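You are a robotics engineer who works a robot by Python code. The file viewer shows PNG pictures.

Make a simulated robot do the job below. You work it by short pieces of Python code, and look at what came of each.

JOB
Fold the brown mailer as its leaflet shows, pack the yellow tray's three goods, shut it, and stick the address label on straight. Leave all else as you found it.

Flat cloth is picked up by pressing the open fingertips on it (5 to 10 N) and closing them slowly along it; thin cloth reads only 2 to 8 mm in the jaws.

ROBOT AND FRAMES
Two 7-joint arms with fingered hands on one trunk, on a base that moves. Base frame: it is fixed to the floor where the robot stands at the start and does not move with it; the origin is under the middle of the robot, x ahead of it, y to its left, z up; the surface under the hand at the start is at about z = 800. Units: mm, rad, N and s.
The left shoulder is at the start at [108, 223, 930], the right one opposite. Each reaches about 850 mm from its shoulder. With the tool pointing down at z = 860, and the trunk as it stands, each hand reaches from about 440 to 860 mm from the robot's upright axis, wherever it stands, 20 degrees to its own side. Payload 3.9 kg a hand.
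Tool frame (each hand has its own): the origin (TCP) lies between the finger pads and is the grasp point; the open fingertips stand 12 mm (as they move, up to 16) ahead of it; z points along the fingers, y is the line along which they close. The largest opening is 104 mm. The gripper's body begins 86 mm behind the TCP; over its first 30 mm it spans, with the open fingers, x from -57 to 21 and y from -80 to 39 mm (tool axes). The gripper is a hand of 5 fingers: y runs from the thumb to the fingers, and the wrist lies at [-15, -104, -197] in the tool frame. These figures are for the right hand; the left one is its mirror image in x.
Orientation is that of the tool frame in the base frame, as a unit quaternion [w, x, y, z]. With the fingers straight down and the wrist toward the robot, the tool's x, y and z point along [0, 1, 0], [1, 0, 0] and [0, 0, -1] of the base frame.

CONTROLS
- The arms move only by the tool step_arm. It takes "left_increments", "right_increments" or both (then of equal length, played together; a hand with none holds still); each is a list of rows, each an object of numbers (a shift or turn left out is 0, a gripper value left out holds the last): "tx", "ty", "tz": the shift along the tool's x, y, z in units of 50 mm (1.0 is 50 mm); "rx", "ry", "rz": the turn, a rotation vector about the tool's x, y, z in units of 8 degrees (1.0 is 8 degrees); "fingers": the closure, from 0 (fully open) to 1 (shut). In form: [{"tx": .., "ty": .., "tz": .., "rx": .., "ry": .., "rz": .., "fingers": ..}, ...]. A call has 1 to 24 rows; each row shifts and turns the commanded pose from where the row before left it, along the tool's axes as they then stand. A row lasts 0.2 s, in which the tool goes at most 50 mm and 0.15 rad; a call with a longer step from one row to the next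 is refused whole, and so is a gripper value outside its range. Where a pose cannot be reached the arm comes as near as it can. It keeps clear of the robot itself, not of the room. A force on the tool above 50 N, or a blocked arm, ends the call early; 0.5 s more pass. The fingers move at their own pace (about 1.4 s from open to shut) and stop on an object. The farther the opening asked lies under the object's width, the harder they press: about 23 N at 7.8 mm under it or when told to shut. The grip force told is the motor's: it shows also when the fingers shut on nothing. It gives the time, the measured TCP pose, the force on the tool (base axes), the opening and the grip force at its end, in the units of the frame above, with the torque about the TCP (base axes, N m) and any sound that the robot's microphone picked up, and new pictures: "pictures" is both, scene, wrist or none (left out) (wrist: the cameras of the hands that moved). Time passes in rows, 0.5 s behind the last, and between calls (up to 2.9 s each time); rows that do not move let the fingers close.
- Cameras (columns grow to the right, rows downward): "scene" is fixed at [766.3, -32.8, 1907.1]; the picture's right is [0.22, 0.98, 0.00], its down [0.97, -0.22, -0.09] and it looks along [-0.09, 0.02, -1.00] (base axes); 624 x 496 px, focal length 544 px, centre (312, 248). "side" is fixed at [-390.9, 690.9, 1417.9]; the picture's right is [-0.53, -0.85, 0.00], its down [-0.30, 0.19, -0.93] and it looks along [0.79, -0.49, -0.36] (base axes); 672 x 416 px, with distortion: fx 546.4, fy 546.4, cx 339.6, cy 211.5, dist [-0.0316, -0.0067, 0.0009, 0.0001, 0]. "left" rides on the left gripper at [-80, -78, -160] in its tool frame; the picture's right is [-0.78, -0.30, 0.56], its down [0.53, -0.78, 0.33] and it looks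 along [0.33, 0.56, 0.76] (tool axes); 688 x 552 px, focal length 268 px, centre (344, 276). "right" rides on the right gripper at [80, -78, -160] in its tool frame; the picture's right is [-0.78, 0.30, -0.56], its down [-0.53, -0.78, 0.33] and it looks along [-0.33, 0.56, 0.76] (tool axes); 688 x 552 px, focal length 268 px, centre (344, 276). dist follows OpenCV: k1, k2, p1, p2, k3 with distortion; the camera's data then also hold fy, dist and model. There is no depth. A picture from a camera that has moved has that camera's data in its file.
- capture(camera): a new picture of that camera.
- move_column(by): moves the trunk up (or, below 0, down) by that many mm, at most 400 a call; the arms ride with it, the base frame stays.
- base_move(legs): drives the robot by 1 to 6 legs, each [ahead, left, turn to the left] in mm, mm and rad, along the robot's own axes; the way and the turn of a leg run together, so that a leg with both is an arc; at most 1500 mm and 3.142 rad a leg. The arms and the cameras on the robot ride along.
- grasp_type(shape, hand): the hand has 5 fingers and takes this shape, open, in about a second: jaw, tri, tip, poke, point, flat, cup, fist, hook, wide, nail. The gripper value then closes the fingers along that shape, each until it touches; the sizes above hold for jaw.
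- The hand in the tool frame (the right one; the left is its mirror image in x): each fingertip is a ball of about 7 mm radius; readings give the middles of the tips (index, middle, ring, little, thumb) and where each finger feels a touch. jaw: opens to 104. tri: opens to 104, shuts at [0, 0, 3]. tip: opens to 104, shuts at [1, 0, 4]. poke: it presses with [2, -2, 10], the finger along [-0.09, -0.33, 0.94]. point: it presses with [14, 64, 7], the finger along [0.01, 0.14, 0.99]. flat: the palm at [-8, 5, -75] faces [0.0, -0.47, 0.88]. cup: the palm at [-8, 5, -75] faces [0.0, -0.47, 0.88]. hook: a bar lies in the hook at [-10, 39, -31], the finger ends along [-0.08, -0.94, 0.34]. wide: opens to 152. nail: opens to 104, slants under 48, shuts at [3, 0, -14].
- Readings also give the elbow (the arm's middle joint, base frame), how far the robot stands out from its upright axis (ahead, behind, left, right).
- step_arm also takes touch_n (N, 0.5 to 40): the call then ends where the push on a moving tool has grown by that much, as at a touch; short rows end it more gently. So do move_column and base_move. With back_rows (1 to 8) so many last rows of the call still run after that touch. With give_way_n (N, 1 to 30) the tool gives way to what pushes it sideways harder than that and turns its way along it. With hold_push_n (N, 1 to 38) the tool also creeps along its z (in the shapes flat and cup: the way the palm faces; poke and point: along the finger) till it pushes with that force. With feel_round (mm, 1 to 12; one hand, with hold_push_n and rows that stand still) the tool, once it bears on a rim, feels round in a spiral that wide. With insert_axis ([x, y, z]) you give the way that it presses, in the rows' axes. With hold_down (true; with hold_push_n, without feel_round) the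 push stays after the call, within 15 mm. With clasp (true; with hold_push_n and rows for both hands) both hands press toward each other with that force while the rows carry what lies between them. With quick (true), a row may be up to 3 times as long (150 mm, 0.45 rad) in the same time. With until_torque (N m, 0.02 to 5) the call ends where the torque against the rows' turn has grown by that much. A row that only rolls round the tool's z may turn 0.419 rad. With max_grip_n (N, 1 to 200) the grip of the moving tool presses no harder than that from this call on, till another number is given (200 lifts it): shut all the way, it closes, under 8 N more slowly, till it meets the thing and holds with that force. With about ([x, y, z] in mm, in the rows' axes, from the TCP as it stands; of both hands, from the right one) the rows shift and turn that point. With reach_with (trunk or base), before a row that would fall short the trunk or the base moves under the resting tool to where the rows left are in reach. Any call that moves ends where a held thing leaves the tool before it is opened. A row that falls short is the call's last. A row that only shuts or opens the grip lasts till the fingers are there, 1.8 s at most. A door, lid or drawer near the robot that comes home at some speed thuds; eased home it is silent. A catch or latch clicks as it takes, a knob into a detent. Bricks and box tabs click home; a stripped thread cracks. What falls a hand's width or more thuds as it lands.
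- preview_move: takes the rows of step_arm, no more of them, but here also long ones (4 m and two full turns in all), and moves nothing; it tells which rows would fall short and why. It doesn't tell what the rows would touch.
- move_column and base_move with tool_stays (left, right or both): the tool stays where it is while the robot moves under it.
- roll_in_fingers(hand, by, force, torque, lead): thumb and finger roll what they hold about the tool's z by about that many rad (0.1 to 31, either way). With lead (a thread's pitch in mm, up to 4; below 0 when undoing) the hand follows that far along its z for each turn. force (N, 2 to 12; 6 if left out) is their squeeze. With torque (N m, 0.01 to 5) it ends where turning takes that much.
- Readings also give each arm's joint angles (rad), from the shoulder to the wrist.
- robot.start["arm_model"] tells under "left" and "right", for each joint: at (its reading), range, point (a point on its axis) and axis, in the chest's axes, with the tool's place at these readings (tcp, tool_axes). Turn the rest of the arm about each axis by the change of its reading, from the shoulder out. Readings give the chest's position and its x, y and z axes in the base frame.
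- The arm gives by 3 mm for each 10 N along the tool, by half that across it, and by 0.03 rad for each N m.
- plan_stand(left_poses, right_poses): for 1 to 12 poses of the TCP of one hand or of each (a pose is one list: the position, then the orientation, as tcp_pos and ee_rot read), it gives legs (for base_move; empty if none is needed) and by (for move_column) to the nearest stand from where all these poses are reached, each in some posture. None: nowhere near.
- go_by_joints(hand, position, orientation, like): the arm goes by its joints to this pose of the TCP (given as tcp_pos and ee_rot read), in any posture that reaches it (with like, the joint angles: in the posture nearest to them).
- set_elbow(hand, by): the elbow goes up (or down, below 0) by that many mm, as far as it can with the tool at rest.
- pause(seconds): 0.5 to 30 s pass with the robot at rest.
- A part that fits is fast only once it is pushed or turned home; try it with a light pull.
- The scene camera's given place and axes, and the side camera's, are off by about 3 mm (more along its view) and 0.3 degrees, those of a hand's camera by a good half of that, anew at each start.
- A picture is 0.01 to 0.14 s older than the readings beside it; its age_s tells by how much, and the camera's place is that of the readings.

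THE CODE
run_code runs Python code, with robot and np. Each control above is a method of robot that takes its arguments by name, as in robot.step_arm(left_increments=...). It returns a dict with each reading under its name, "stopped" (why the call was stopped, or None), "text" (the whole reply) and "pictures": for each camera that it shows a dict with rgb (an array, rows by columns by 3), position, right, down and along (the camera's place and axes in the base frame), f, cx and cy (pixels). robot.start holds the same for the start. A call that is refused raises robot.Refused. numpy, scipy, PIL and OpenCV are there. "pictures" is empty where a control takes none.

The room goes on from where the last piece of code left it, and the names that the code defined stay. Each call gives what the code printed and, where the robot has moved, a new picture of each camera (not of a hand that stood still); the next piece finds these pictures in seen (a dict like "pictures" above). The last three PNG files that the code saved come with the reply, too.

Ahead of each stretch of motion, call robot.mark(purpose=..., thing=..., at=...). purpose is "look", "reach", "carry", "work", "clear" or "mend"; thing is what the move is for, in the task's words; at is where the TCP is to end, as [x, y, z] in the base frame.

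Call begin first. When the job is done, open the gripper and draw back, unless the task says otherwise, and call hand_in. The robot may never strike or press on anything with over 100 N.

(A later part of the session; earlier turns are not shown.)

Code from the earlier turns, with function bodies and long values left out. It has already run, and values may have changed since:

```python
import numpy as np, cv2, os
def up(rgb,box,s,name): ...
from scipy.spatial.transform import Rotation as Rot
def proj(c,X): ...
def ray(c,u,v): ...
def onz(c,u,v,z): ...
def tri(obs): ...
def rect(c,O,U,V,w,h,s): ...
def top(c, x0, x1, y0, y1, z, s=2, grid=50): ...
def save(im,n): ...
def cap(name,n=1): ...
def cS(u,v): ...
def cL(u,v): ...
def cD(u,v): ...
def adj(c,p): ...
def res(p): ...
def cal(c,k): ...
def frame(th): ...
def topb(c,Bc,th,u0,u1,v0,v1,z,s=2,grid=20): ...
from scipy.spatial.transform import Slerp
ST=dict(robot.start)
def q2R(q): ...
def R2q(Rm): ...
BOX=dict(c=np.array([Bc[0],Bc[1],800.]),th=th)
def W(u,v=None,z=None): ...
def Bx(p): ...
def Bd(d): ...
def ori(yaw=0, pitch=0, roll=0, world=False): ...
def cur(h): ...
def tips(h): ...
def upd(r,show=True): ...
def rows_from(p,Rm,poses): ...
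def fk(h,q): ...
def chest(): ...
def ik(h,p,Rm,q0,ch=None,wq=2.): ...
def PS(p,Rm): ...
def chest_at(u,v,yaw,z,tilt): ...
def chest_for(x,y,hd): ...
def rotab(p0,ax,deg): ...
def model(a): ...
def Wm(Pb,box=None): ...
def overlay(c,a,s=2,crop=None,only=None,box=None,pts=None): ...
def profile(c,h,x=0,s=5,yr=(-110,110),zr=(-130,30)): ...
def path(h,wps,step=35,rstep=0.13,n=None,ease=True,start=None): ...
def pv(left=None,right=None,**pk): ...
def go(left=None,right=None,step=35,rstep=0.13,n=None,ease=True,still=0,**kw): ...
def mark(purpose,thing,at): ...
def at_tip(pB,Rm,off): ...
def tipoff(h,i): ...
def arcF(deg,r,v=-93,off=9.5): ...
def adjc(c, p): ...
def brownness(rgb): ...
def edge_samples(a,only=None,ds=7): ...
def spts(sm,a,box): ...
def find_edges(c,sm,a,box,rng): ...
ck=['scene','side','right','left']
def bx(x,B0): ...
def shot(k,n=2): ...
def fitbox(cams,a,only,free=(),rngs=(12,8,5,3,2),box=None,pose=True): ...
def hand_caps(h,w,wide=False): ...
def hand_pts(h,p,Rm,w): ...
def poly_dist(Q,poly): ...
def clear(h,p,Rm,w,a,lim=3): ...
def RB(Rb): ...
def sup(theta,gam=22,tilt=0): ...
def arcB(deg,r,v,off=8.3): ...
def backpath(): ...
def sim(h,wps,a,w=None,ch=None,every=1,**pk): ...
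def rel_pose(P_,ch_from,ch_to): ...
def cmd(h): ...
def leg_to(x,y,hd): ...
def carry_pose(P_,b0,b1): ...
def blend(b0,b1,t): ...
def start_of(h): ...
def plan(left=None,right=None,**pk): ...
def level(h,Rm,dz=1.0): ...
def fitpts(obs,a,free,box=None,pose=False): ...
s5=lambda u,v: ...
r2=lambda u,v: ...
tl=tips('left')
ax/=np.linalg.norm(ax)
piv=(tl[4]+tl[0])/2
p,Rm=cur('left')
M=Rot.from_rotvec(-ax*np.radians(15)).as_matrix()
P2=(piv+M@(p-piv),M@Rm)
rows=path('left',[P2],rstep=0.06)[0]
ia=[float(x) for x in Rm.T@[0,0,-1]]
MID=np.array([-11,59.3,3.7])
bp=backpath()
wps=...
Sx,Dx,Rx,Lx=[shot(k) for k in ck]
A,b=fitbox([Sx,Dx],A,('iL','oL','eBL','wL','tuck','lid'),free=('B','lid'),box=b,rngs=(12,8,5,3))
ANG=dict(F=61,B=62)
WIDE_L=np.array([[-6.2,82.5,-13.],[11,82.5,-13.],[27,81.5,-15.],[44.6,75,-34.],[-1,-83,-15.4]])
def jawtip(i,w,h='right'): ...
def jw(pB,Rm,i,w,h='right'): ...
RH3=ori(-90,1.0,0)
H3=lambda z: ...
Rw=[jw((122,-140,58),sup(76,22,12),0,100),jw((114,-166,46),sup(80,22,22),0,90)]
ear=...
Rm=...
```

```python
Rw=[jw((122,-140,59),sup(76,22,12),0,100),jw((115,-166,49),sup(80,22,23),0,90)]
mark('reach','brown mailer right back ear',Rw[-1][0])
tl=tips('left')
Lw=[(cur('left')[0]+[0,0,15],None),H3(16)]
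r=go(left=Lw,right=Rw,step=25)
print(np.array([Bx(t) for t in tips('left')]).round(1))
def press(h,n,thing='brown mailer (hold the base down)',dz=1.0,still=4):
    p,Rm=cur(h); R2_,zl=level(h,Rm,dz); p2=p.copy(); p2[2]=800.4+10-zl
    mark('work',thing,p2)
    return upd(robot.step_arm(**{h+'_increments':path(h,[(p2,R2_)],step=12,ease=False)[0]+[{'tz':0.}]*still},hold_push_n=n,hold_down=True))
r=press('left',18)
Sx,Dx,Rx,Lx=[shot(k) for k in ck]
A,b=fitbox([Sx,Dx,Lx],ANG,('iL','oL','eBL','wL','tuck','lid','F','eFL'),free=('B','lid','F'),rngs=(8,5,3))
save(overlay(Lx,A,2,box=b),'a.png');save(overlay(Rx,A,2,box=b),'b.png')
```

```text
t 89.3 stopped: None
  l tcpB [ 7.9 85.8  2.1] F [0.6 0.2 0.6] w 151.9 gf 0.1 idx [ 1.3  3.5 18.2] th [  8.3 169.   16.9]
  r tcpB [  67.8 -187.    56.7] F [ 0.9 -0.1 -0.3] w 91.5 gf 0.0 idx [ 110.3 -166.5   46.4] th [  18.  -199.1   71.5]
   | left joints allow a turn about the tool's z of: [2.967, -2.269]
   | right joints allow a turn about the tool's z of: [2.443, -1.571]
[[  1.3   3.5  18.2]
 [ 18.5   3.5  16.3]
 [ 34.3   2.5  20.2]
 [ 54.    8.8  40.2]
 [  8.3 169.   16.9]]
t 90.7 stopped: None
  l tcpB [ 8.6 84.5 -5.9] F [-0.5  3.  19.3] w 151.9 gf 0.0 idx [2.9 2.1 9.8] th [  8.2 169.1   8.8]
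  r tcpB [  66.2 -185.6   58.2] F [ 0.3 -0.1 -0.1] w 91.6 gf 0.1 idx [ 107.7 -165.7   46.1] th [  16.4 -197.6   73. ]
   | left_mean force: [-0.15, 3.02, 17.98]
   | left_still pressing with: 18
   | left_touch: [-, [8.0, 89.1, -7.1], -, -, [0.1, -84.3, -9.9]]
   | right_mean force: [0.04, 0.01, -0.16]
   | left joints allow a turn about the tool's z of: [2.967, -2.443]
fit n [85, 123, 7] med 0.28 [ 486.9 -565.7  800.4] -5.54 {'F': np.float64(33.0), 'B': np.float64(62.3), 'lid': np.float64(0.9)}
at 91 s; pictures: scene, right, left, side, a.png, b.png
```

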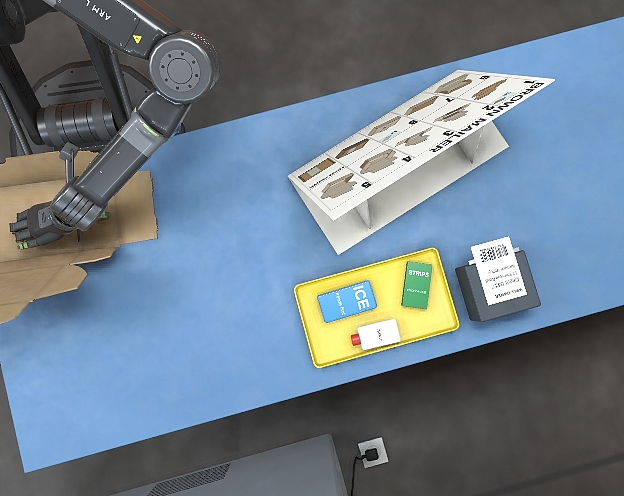

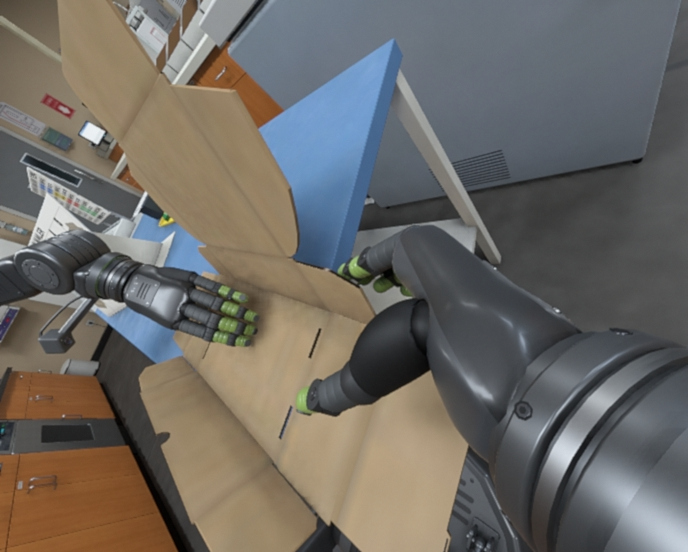

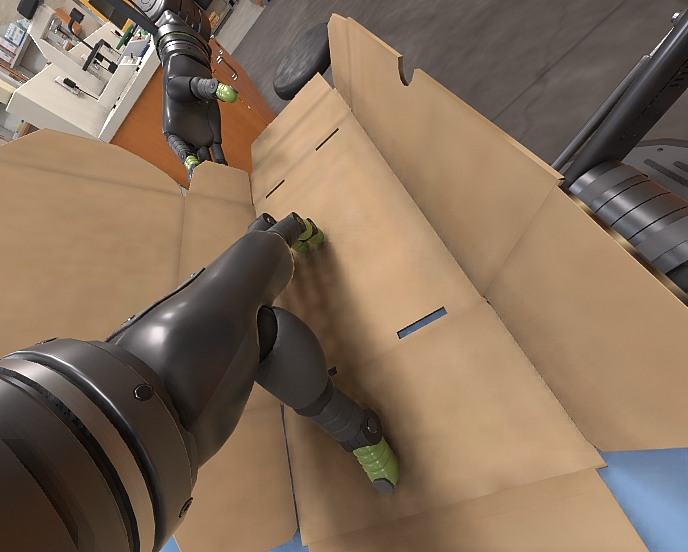

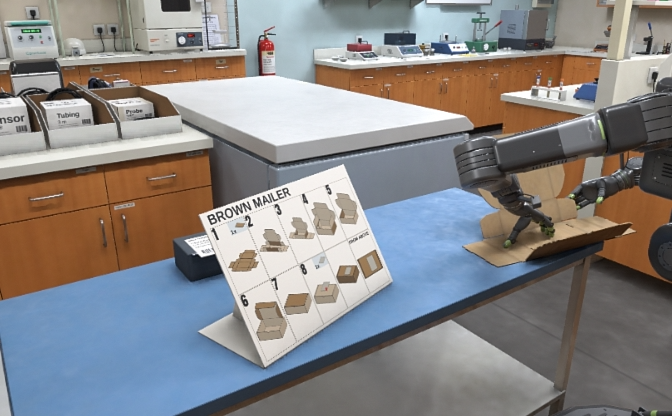

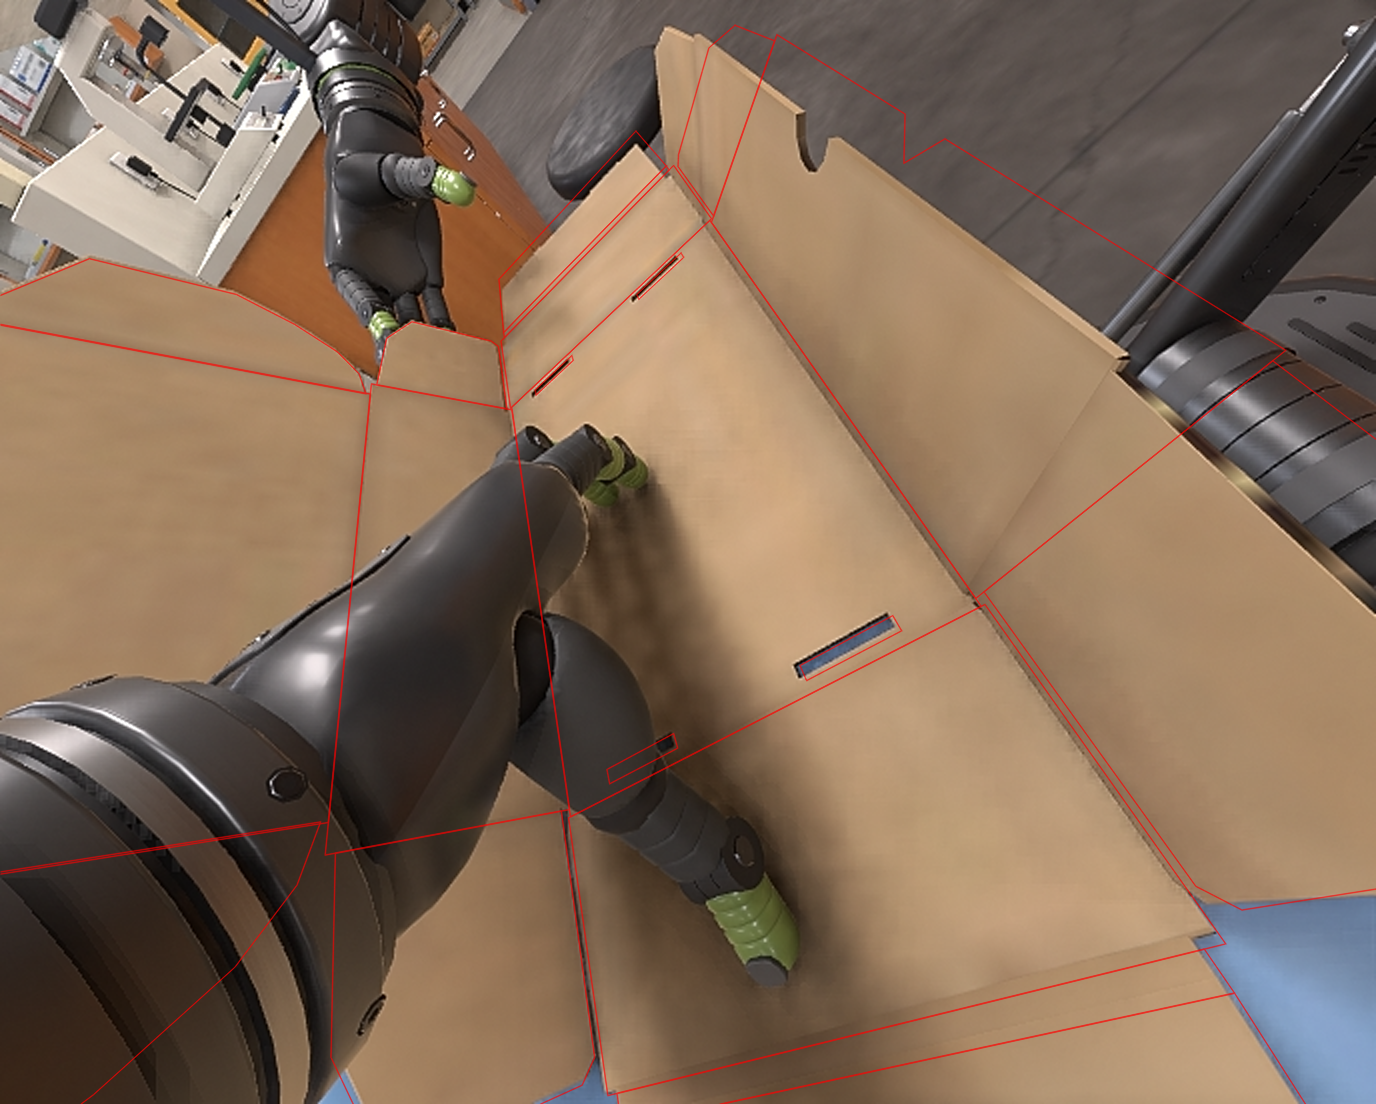

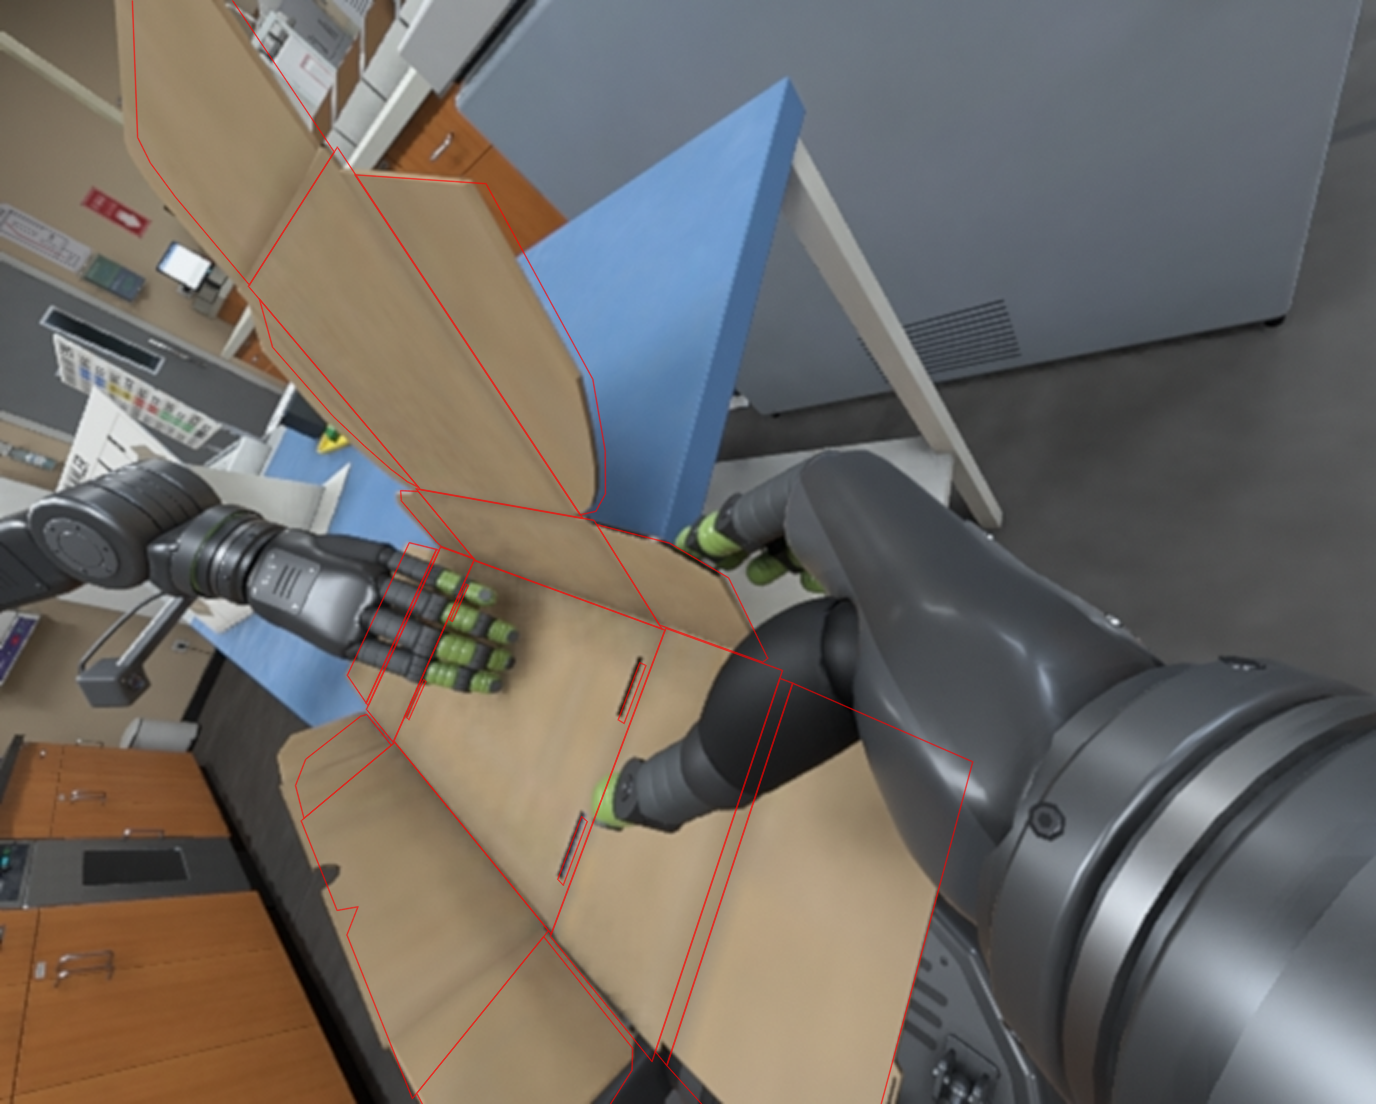

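```python
BOX.update(c=np.array([488,-565.8,800.4]),th=np.radians(-5.3))
ear=[((95,-168,50),sup(82,20,25),75),((72,-165,52),sup(85,14,25),62),((55,-153,54),sup(86,10,25),55),((46,-128,55),sup(86,8,25),55),((51,-103,55),sup(86,8,25),55),((64,-82,55),sup(86,8,25),55)]
wps=[jw(pB,Rm,0,w) for pB,Rm,w in ear]
mark('work','brown mailer right back ear',wps[-1][0])
r=go(right=wps,step=12,rstep=0.08,still=2)
print(np.array([Bx(t) for t in tips('right')]).round(1))
Sx,Dx,Rx,Lx=[shot(k) for k in ck]
A=dict(F=60,B=54,eBR=135)
save(overlay(Lx,A,3,(0,0,450,320)),'a.png');save(overlay(Rx,A,2),'b.png')
```

```text
t 94.6 stopped: None
  l tcpB [10.5 83.5 -4.3] F [ 0.1  2.4 17. ] w 151.8 gf 0.1 idx [ 5.3  1.2 11.5] th [  9.7 168.2  10.3]
  r tcpB [ 32.  -91.8  54. ] F [0.3 0.8 1.5] w 53.5 gf 0.0 idx [ 65.7 -82.6  53.5] th [ -3.2 -92.5  57.5]
   | left_mean force: [-0.16, 1.9, 17.47]
   | left_still pressing with: 18
   | left_touch: [-, [7.9, 88.1, -6.6], -, -, [0.6, -84.2, -10.1]]
   | right_mean force: [-0.78, -0.71, 0.63]
   | right_touch: [-, [-12.6, 52.9, -1.8], -, -, -]
   | right joints allow a turn about the tool's z of: [2.618, 0.0]
[[  65.7  -82.6   53.5]
 [  64.4  -90.1   38.1]
 [  64.8  -98.3   24.8]
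 [  67.7 -116.8   16.7]
 [  -3.2  -92.5   57.5]]
at 95 s; pictures: scene, right, side, a.png, b.png
```

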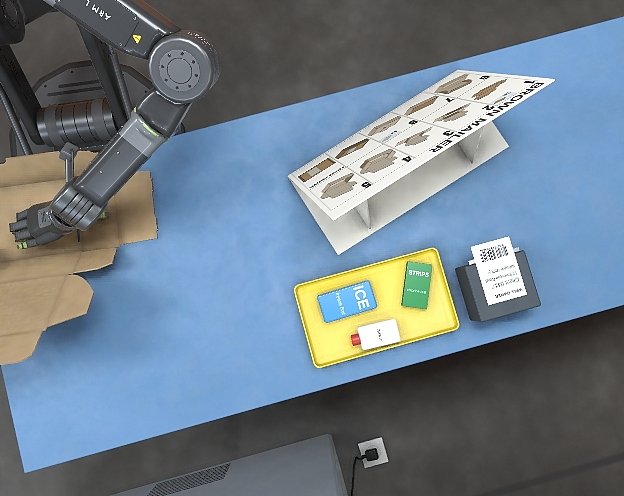

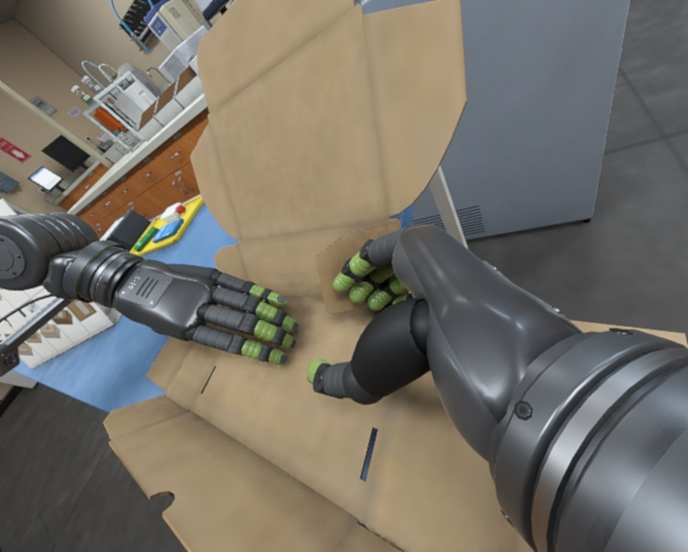

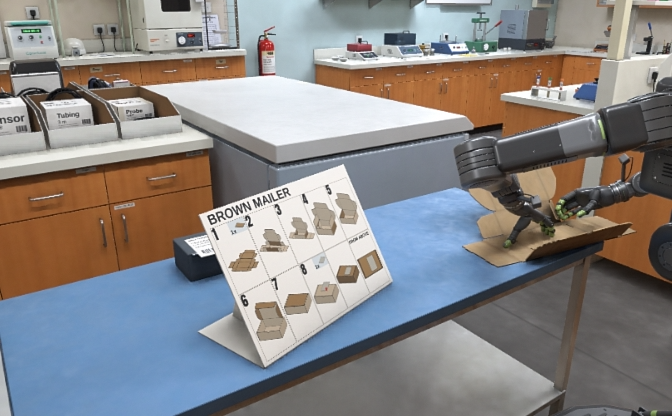

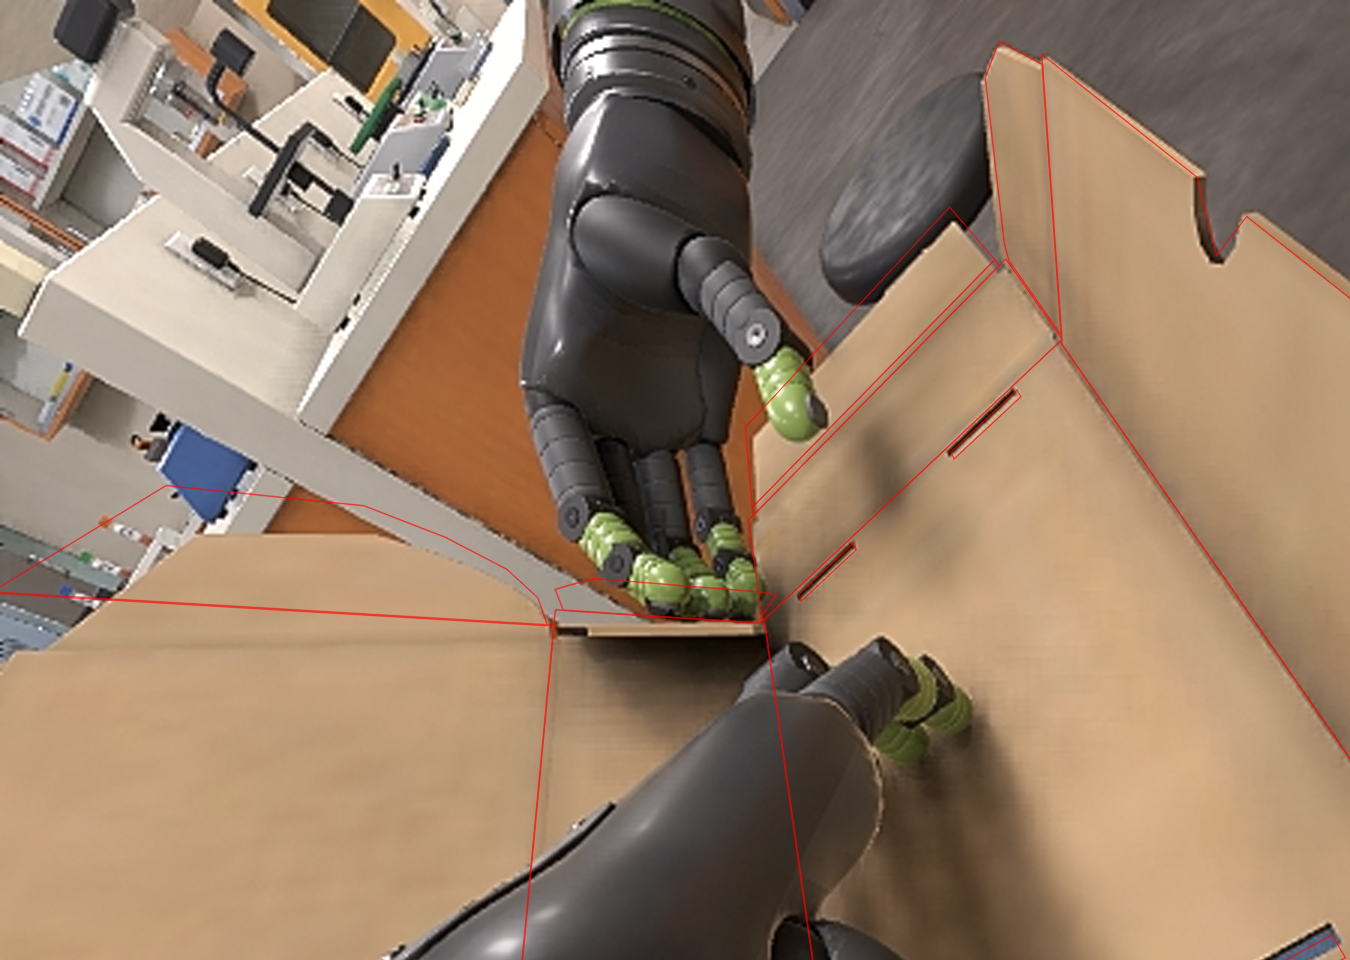

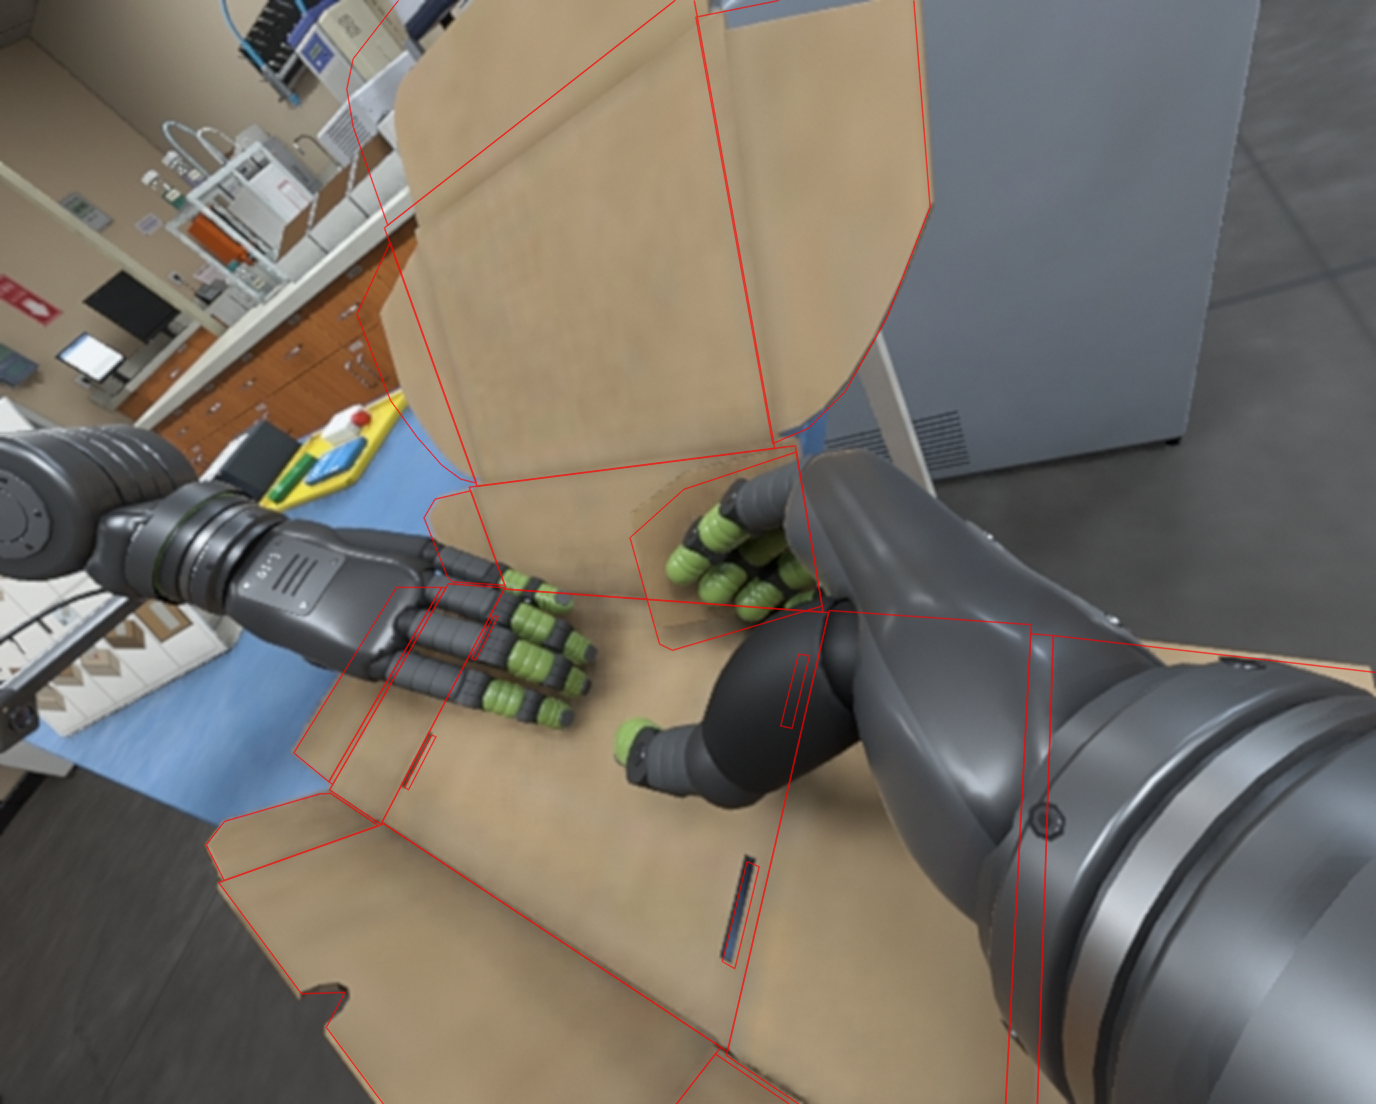

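```python
Ra=sup(86,8,25)
out=[jw((50,-108,55),Ra,0,55),jw((40,-160,58),Ra,0,55),jw((-50,-208,62),Slerp([0,1],Rot.from_matrix([Ra,ori(55,38)]))(.5).as_matrix(),4,52),jw((-116,-202,48),ori(55,38),4,50),jw((-116,-170,42),ori(50,38),4,50)]
sim('right',out,dict(F=60,B=62,eBR=70),step=25)
earF=[((-95,-168,48),ori(52,38),8,66),((-72,-165,52),ori(56,38),30,72),((-55,-153,54),ori(62,38),52,71),((-46,-128,55),ori(68,38),86,62),((-51,-103,55),ori(72,38),115,55),((-65,-80,54),ori(76,36),138,49)]
q=np.array(ST['right_joint angles'])
for pB,Rm,ph,be in earF:
    P_=jw(pB,Rm,4,50); q,e,_=ik('right',P_[0],P_[1],q); print(pB,clear('right',P_[0],P_[1],50,dict(B=62,eBR=70,F=be,eFR=ph)),round(e,1),q.round(1))
pv(right=out,step=25)
```

```text
0 [  24. -101.   54.] 0.0 [ 0.3  0.9 -0.9  1.9  1.2 -0.3  0.9] low lit 11 {'idxP/eBR': -9, 'idx/eBR': -7, 'midP/eBR': -1, 'mid/eBR': -7, 'ring/eBR': -8, 'lit/eBR': -1}
1 [  14. -123.   55.] 0.0 [ 0.3  1.  -1.   2.   1.4 -0.2  0.8] low lit 12 {'idx/eBR': -7, 'mid/eBR': -8, 'ring/eBR': -6}
2 [  10. -150.   56.] 0.0 [ 0.2  1.  -0.8  2.   1.7 -0.3  0.4] low lit 14 {'idx/eBR': -3}
3 [   6. -169.   58.] 0.0 [ 0.1  1.  -0.7  2.   1.8 -0.3  0.3] low lit 15 {}
4 [   1. -178.   61.] 0.0 [ 0.1  1.  -0.7  2.   1.8 -0.3  0.2] low lit 24 {}
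5 [  -3. -185.   65.] 0.0 [ 0.   1.1 -0.6  2.   1.9 -0.3  0. ] low lit 33 {}
6 [  -7. -191.   69.] 0.0 [-0.   1.1 -0.5  2.   1.9 -0.3 -0.1] low lit 44 {}
7 [ -12. -195.   73.] 0.0 [-0.1  1.1 -0.5  2.1  1.9 -0.3 -0.2] low ring 54 {}
8 [ -17. -197.   75.] 0.0 [-0.2  1.1 -0.4  2.1  1.9 -0.3 -0.4] low th 55 {}
9 [ -26. -198.   76.] 0.0 [-0.2  1.1 -0.4  2.1  1.9 -0.3 -0.5] low th 53 {}
10 [ -41. -198.   75.] 0.0 [-0.3  1.  -0.3  2.2  1.9 -0.3 -0.7] low th 50 {}
11 [ -59. -197.   74.] 0.0 [-0.5  1.  -0.2  2.2  1.9 -0.3 -0.8] low th 48 {}
12 [ -78. -195.   73.] 0.0 [-0.6  1.  -0.1  2.3  1.8 -0.3 -1. ] low th 45 {}
13 [ -94. -190.   72.] 0.0 [-0.7  0.9 -0.1  2.3  1.8 -0.3 -1.2] low th 43 {}
14 [-102. -184.   70.] 0.0 [-0.7  0.8 -0.1  2.3  1.8 -0.4 -1.3] low th 40 {}
15 [-102. -166.   66.] 0.0 [-0.7  0.8 -0.2  2.3  1.5 -0.3 -1.1] low th 37 {}
16 [-101. -152.   63.] 0.0 [-0.7  0.7 -0.2  2.4  1.3 -0.4 -1. ] low th 34 {}
(-95, -168, 48) {'th/eFR': -4} 0.1 [-0.4  1.  -0.5  2.3  0.4 -0.1  0.2]
(-72, -165, 52) {'th/eFR': -2} 0.0 [-0.1  1.1 -0.7  2.3  0.4 -0.   0.2]
(-55, -153, 54) {'th/eFR': -3} 0.1 [ 0.3  1.1 -1.1  2.2  0.5  0.   0.3]
(-46, -128, 55) {'th/eFR': 0} 0.1 [ 0.7  1.1 -1.4  2.2  0.4  0.1  0.4]
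(-51, -103, 55) {'th/eFR': 2} 0.0 [ 0.8  1.  -1.5  2.1  0.4  0.1  0.4]
(-65, -80, 54) {'th/eFR': 0} 0.0 [ 0.9  1.  -1.6  2.1  0.4 -0.   0.4]
17 rows: every row is in reach
right fingertips at the last pose, as now bent (base frame): [[391.0, -682.0, 882.0], [403.0, -694.0, 882.0], [413.0, -707.0, 885.0], [419.0, -722.0, 897.0], [356.0, -725.0, 840.0]]
at 95 s; pictures: scene, side
```

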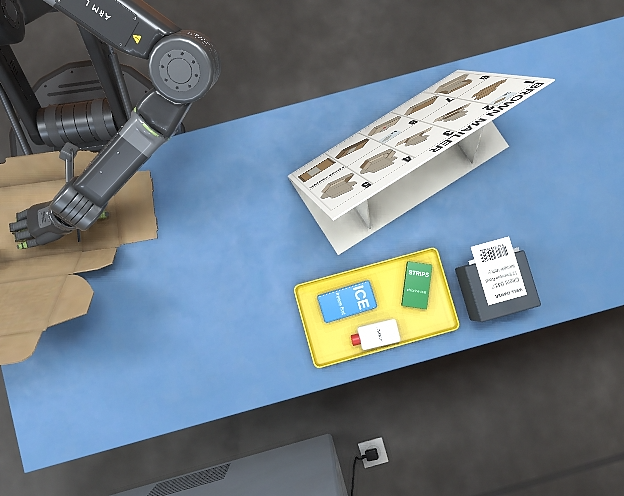

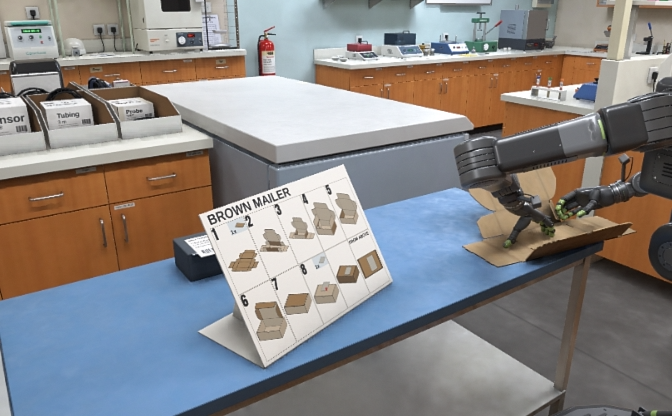

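```python
mark('reach','brown mailer right front ear',out[-1][0])
r=go(right=out,step=25)
print(r['right_joint angles'],np.array([Bx(t) for t in tips('right')]).round(1))
Sx,Dx,Rx,Lx=[shot(k) for k in ck]
A=dict(F=60,B=62,eBR=70)
save(overlay(Lx,A,3,(0,0,450,320)),'a.png');save(overlay(Rx,A,2),'b.png')
```

```text
t 98.7 stopped: None
  l tcpB [ 9.5 81.6 -6.7] F [ 0.1  0.4 17.1] w 151.8 gf 0.0 idx [ 4.3 -0.7  9.1] th [  8.6 166.3   7.9]
  r tcpB [-100.2 -153.6   62.1] F [-0.6 -0.6 -0.2] w 50.9 gf 0.1 idx [ -86.7 -128.6   78. ] th [-115.4 -172.4   40.2]
   | left_still pressing with: 18
   | left_touch: [-, [7.8, 86.9, -6.6], -, -, [-0.1, -83.9, -11.7]]
   | right joints allow a turn about the tool's z of: [0.873, -3.491]
[-0.625, 0.785, -0.26, 2.344, 1.314, -0.227, -0.942] [[ -86.7 -128.6   78. ]
 [ -74.5 -139.7   78.5]
 [ -62.6 -150.8   81.6]
 [ -56.1 -166.4   94. ]
 [-115.4 -172.4   40.2]]
at 99 s; pictures: scene, right, side, a.png, b.png
```

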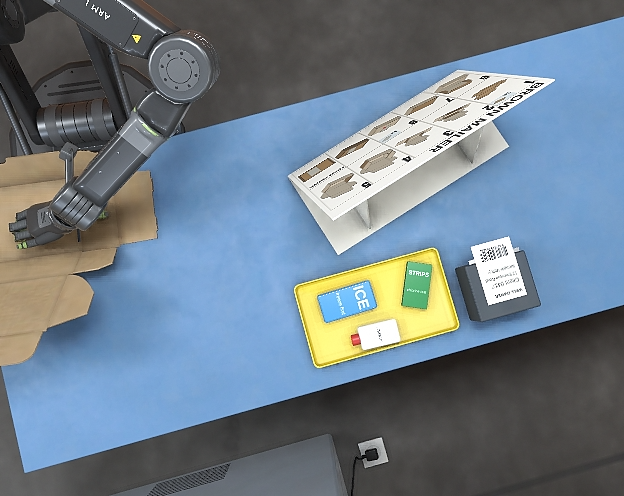

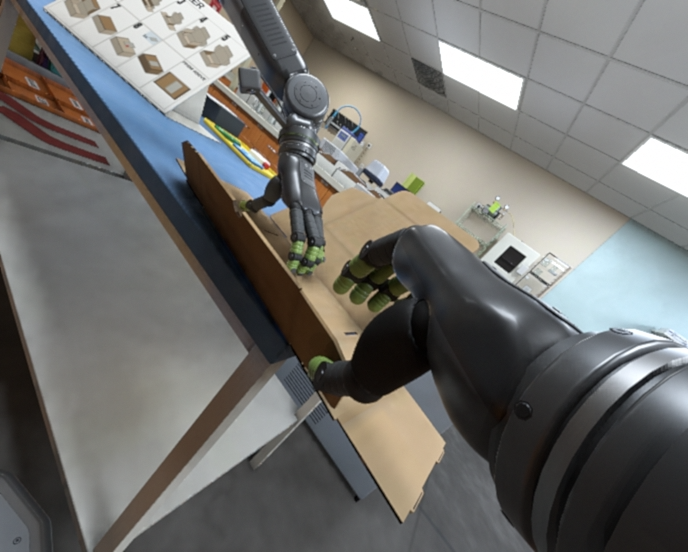

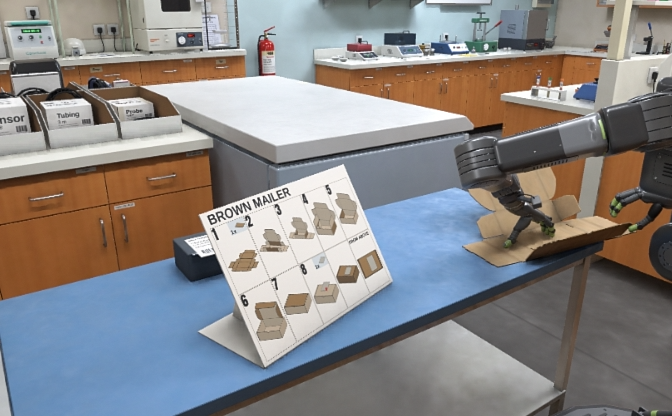

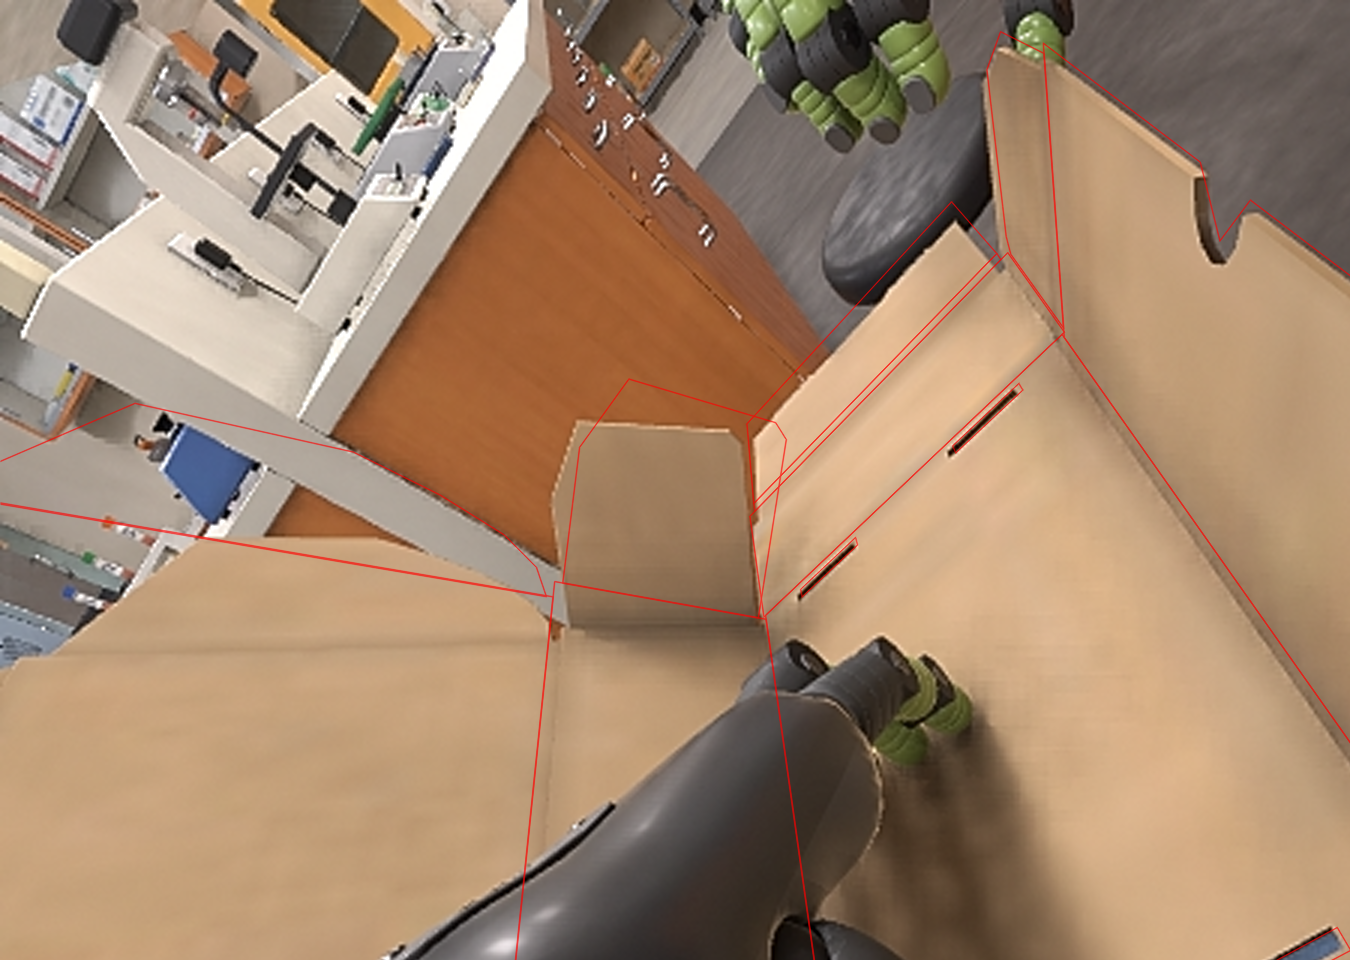

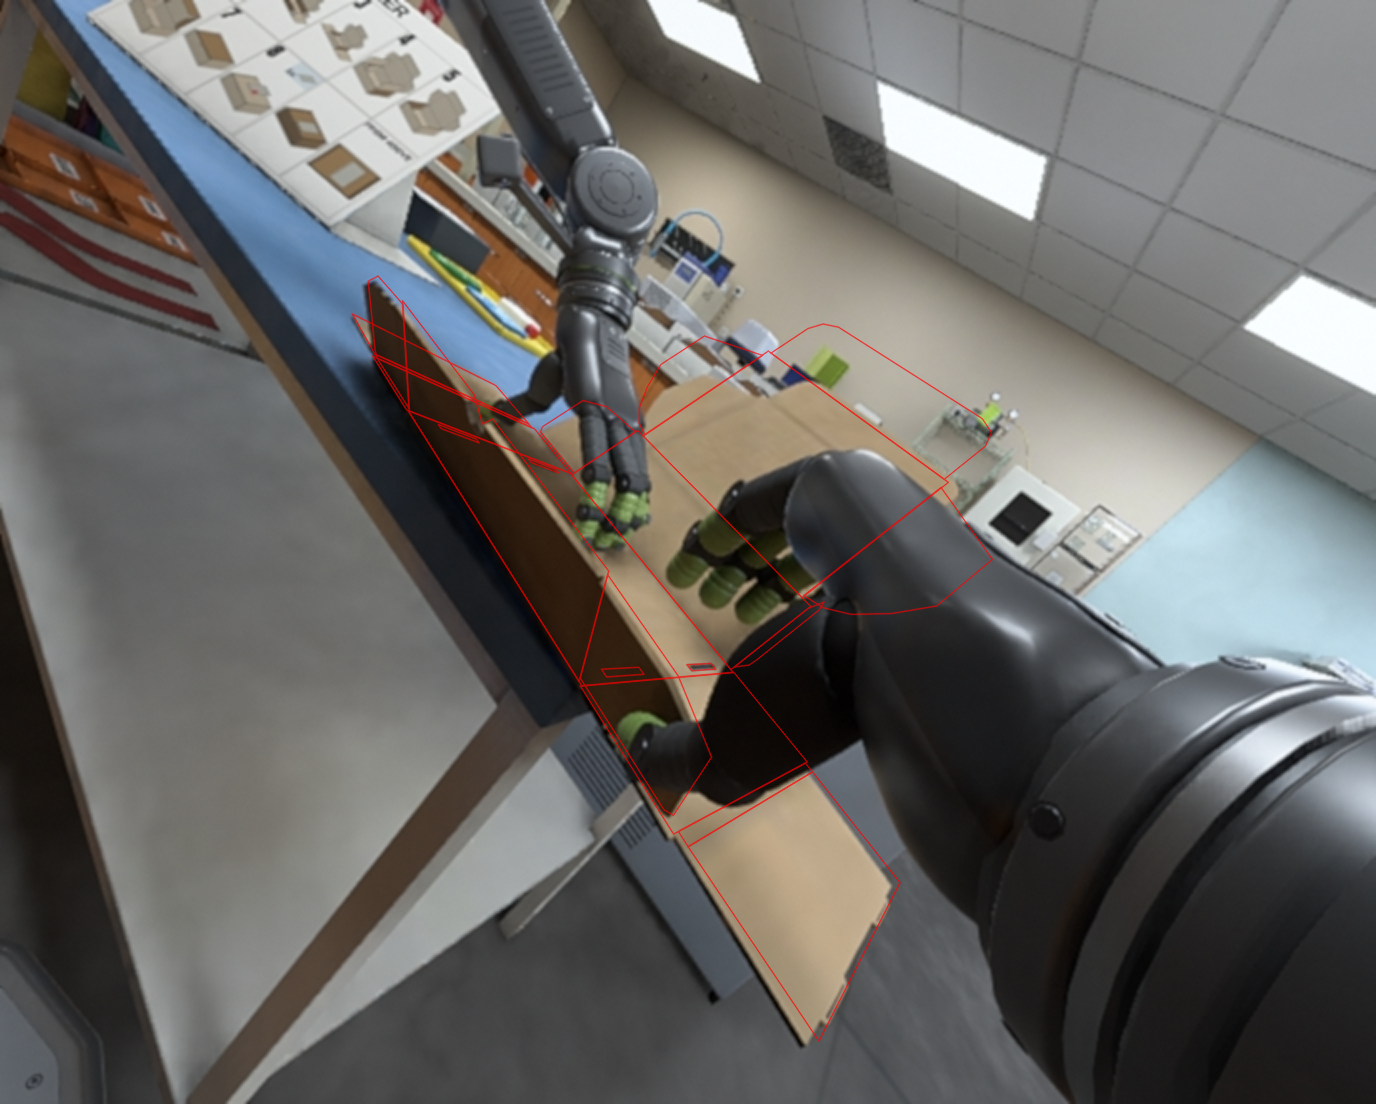

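```python
mark('work','brown mailer (hold the base down)',cur('left')[0])
r=upd(robot.step_arm(left_increments=[{'tz':0.}]*2,hold_push_n=26,hold_down=True),show=False)
To=tipoff('right',4); Rf=ori(42,38)
wps=[at_tip((-118,-135,44),ori(46,38),To),at_tip(arcF(58,61,-97,12),Rf,To)]+[at_tip(arcF(d,60,-95),Rf,To) for d in(75,92,108,124,139)]
mark('work','brown mailer front wall',wps[-1][0])
r=go(right=wps,step=13,still=2)
print(np.array([Bx(t) for t in tips('right')]).round(1))
Sx,Dx,Rx,Lx=[shot(k) for k in ck]
A=dict(F=135,B=50,eBR=79)
save(overlay(Lx,A,2),'a.png')
```

```text
t 103.0 stopped: None
  l tcpB [ 9.7 81.6 -6.7] F [ 0.6  0.7 25.3] w 151.7 gf 0.1 idx [ 4.7 -0.6  9.6] th [  8.4 166.4   7.4]
  r tcpB [-21.9 -74.1  72.6] F [-5.4 -0.1  3.8] w 49.7 gf 0.0 idx [ -4.9 -51.3  88.4] th [-40.4 -89.3  49.4]
   | left_mean force: [-0.03, 1.99, 24.93]
   | left_still pressing with: 26
   | left_touch: [-, [7.7, 86.6, -5.9], -, -, [0.2, -84.5, -11.5]]
   | right_mean force: [-5.09, -0.26, 2.65]
   | right_touch: [-, -, -, -, [-3.6, -35.0, 11.3]]
   | right joints allow a turn about the tool's z of: [0.349, -5.236]
[[ -4.9 -51.3  88.4]
 [  5.6 -64.   88.7]
 [ 15.9 -76.6  91.8]
 [ 20.3 -93.  104.1]
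 [-40.4 -89.3  49.4]]
at 103 s; pictures: scene, right, side, a.png
```

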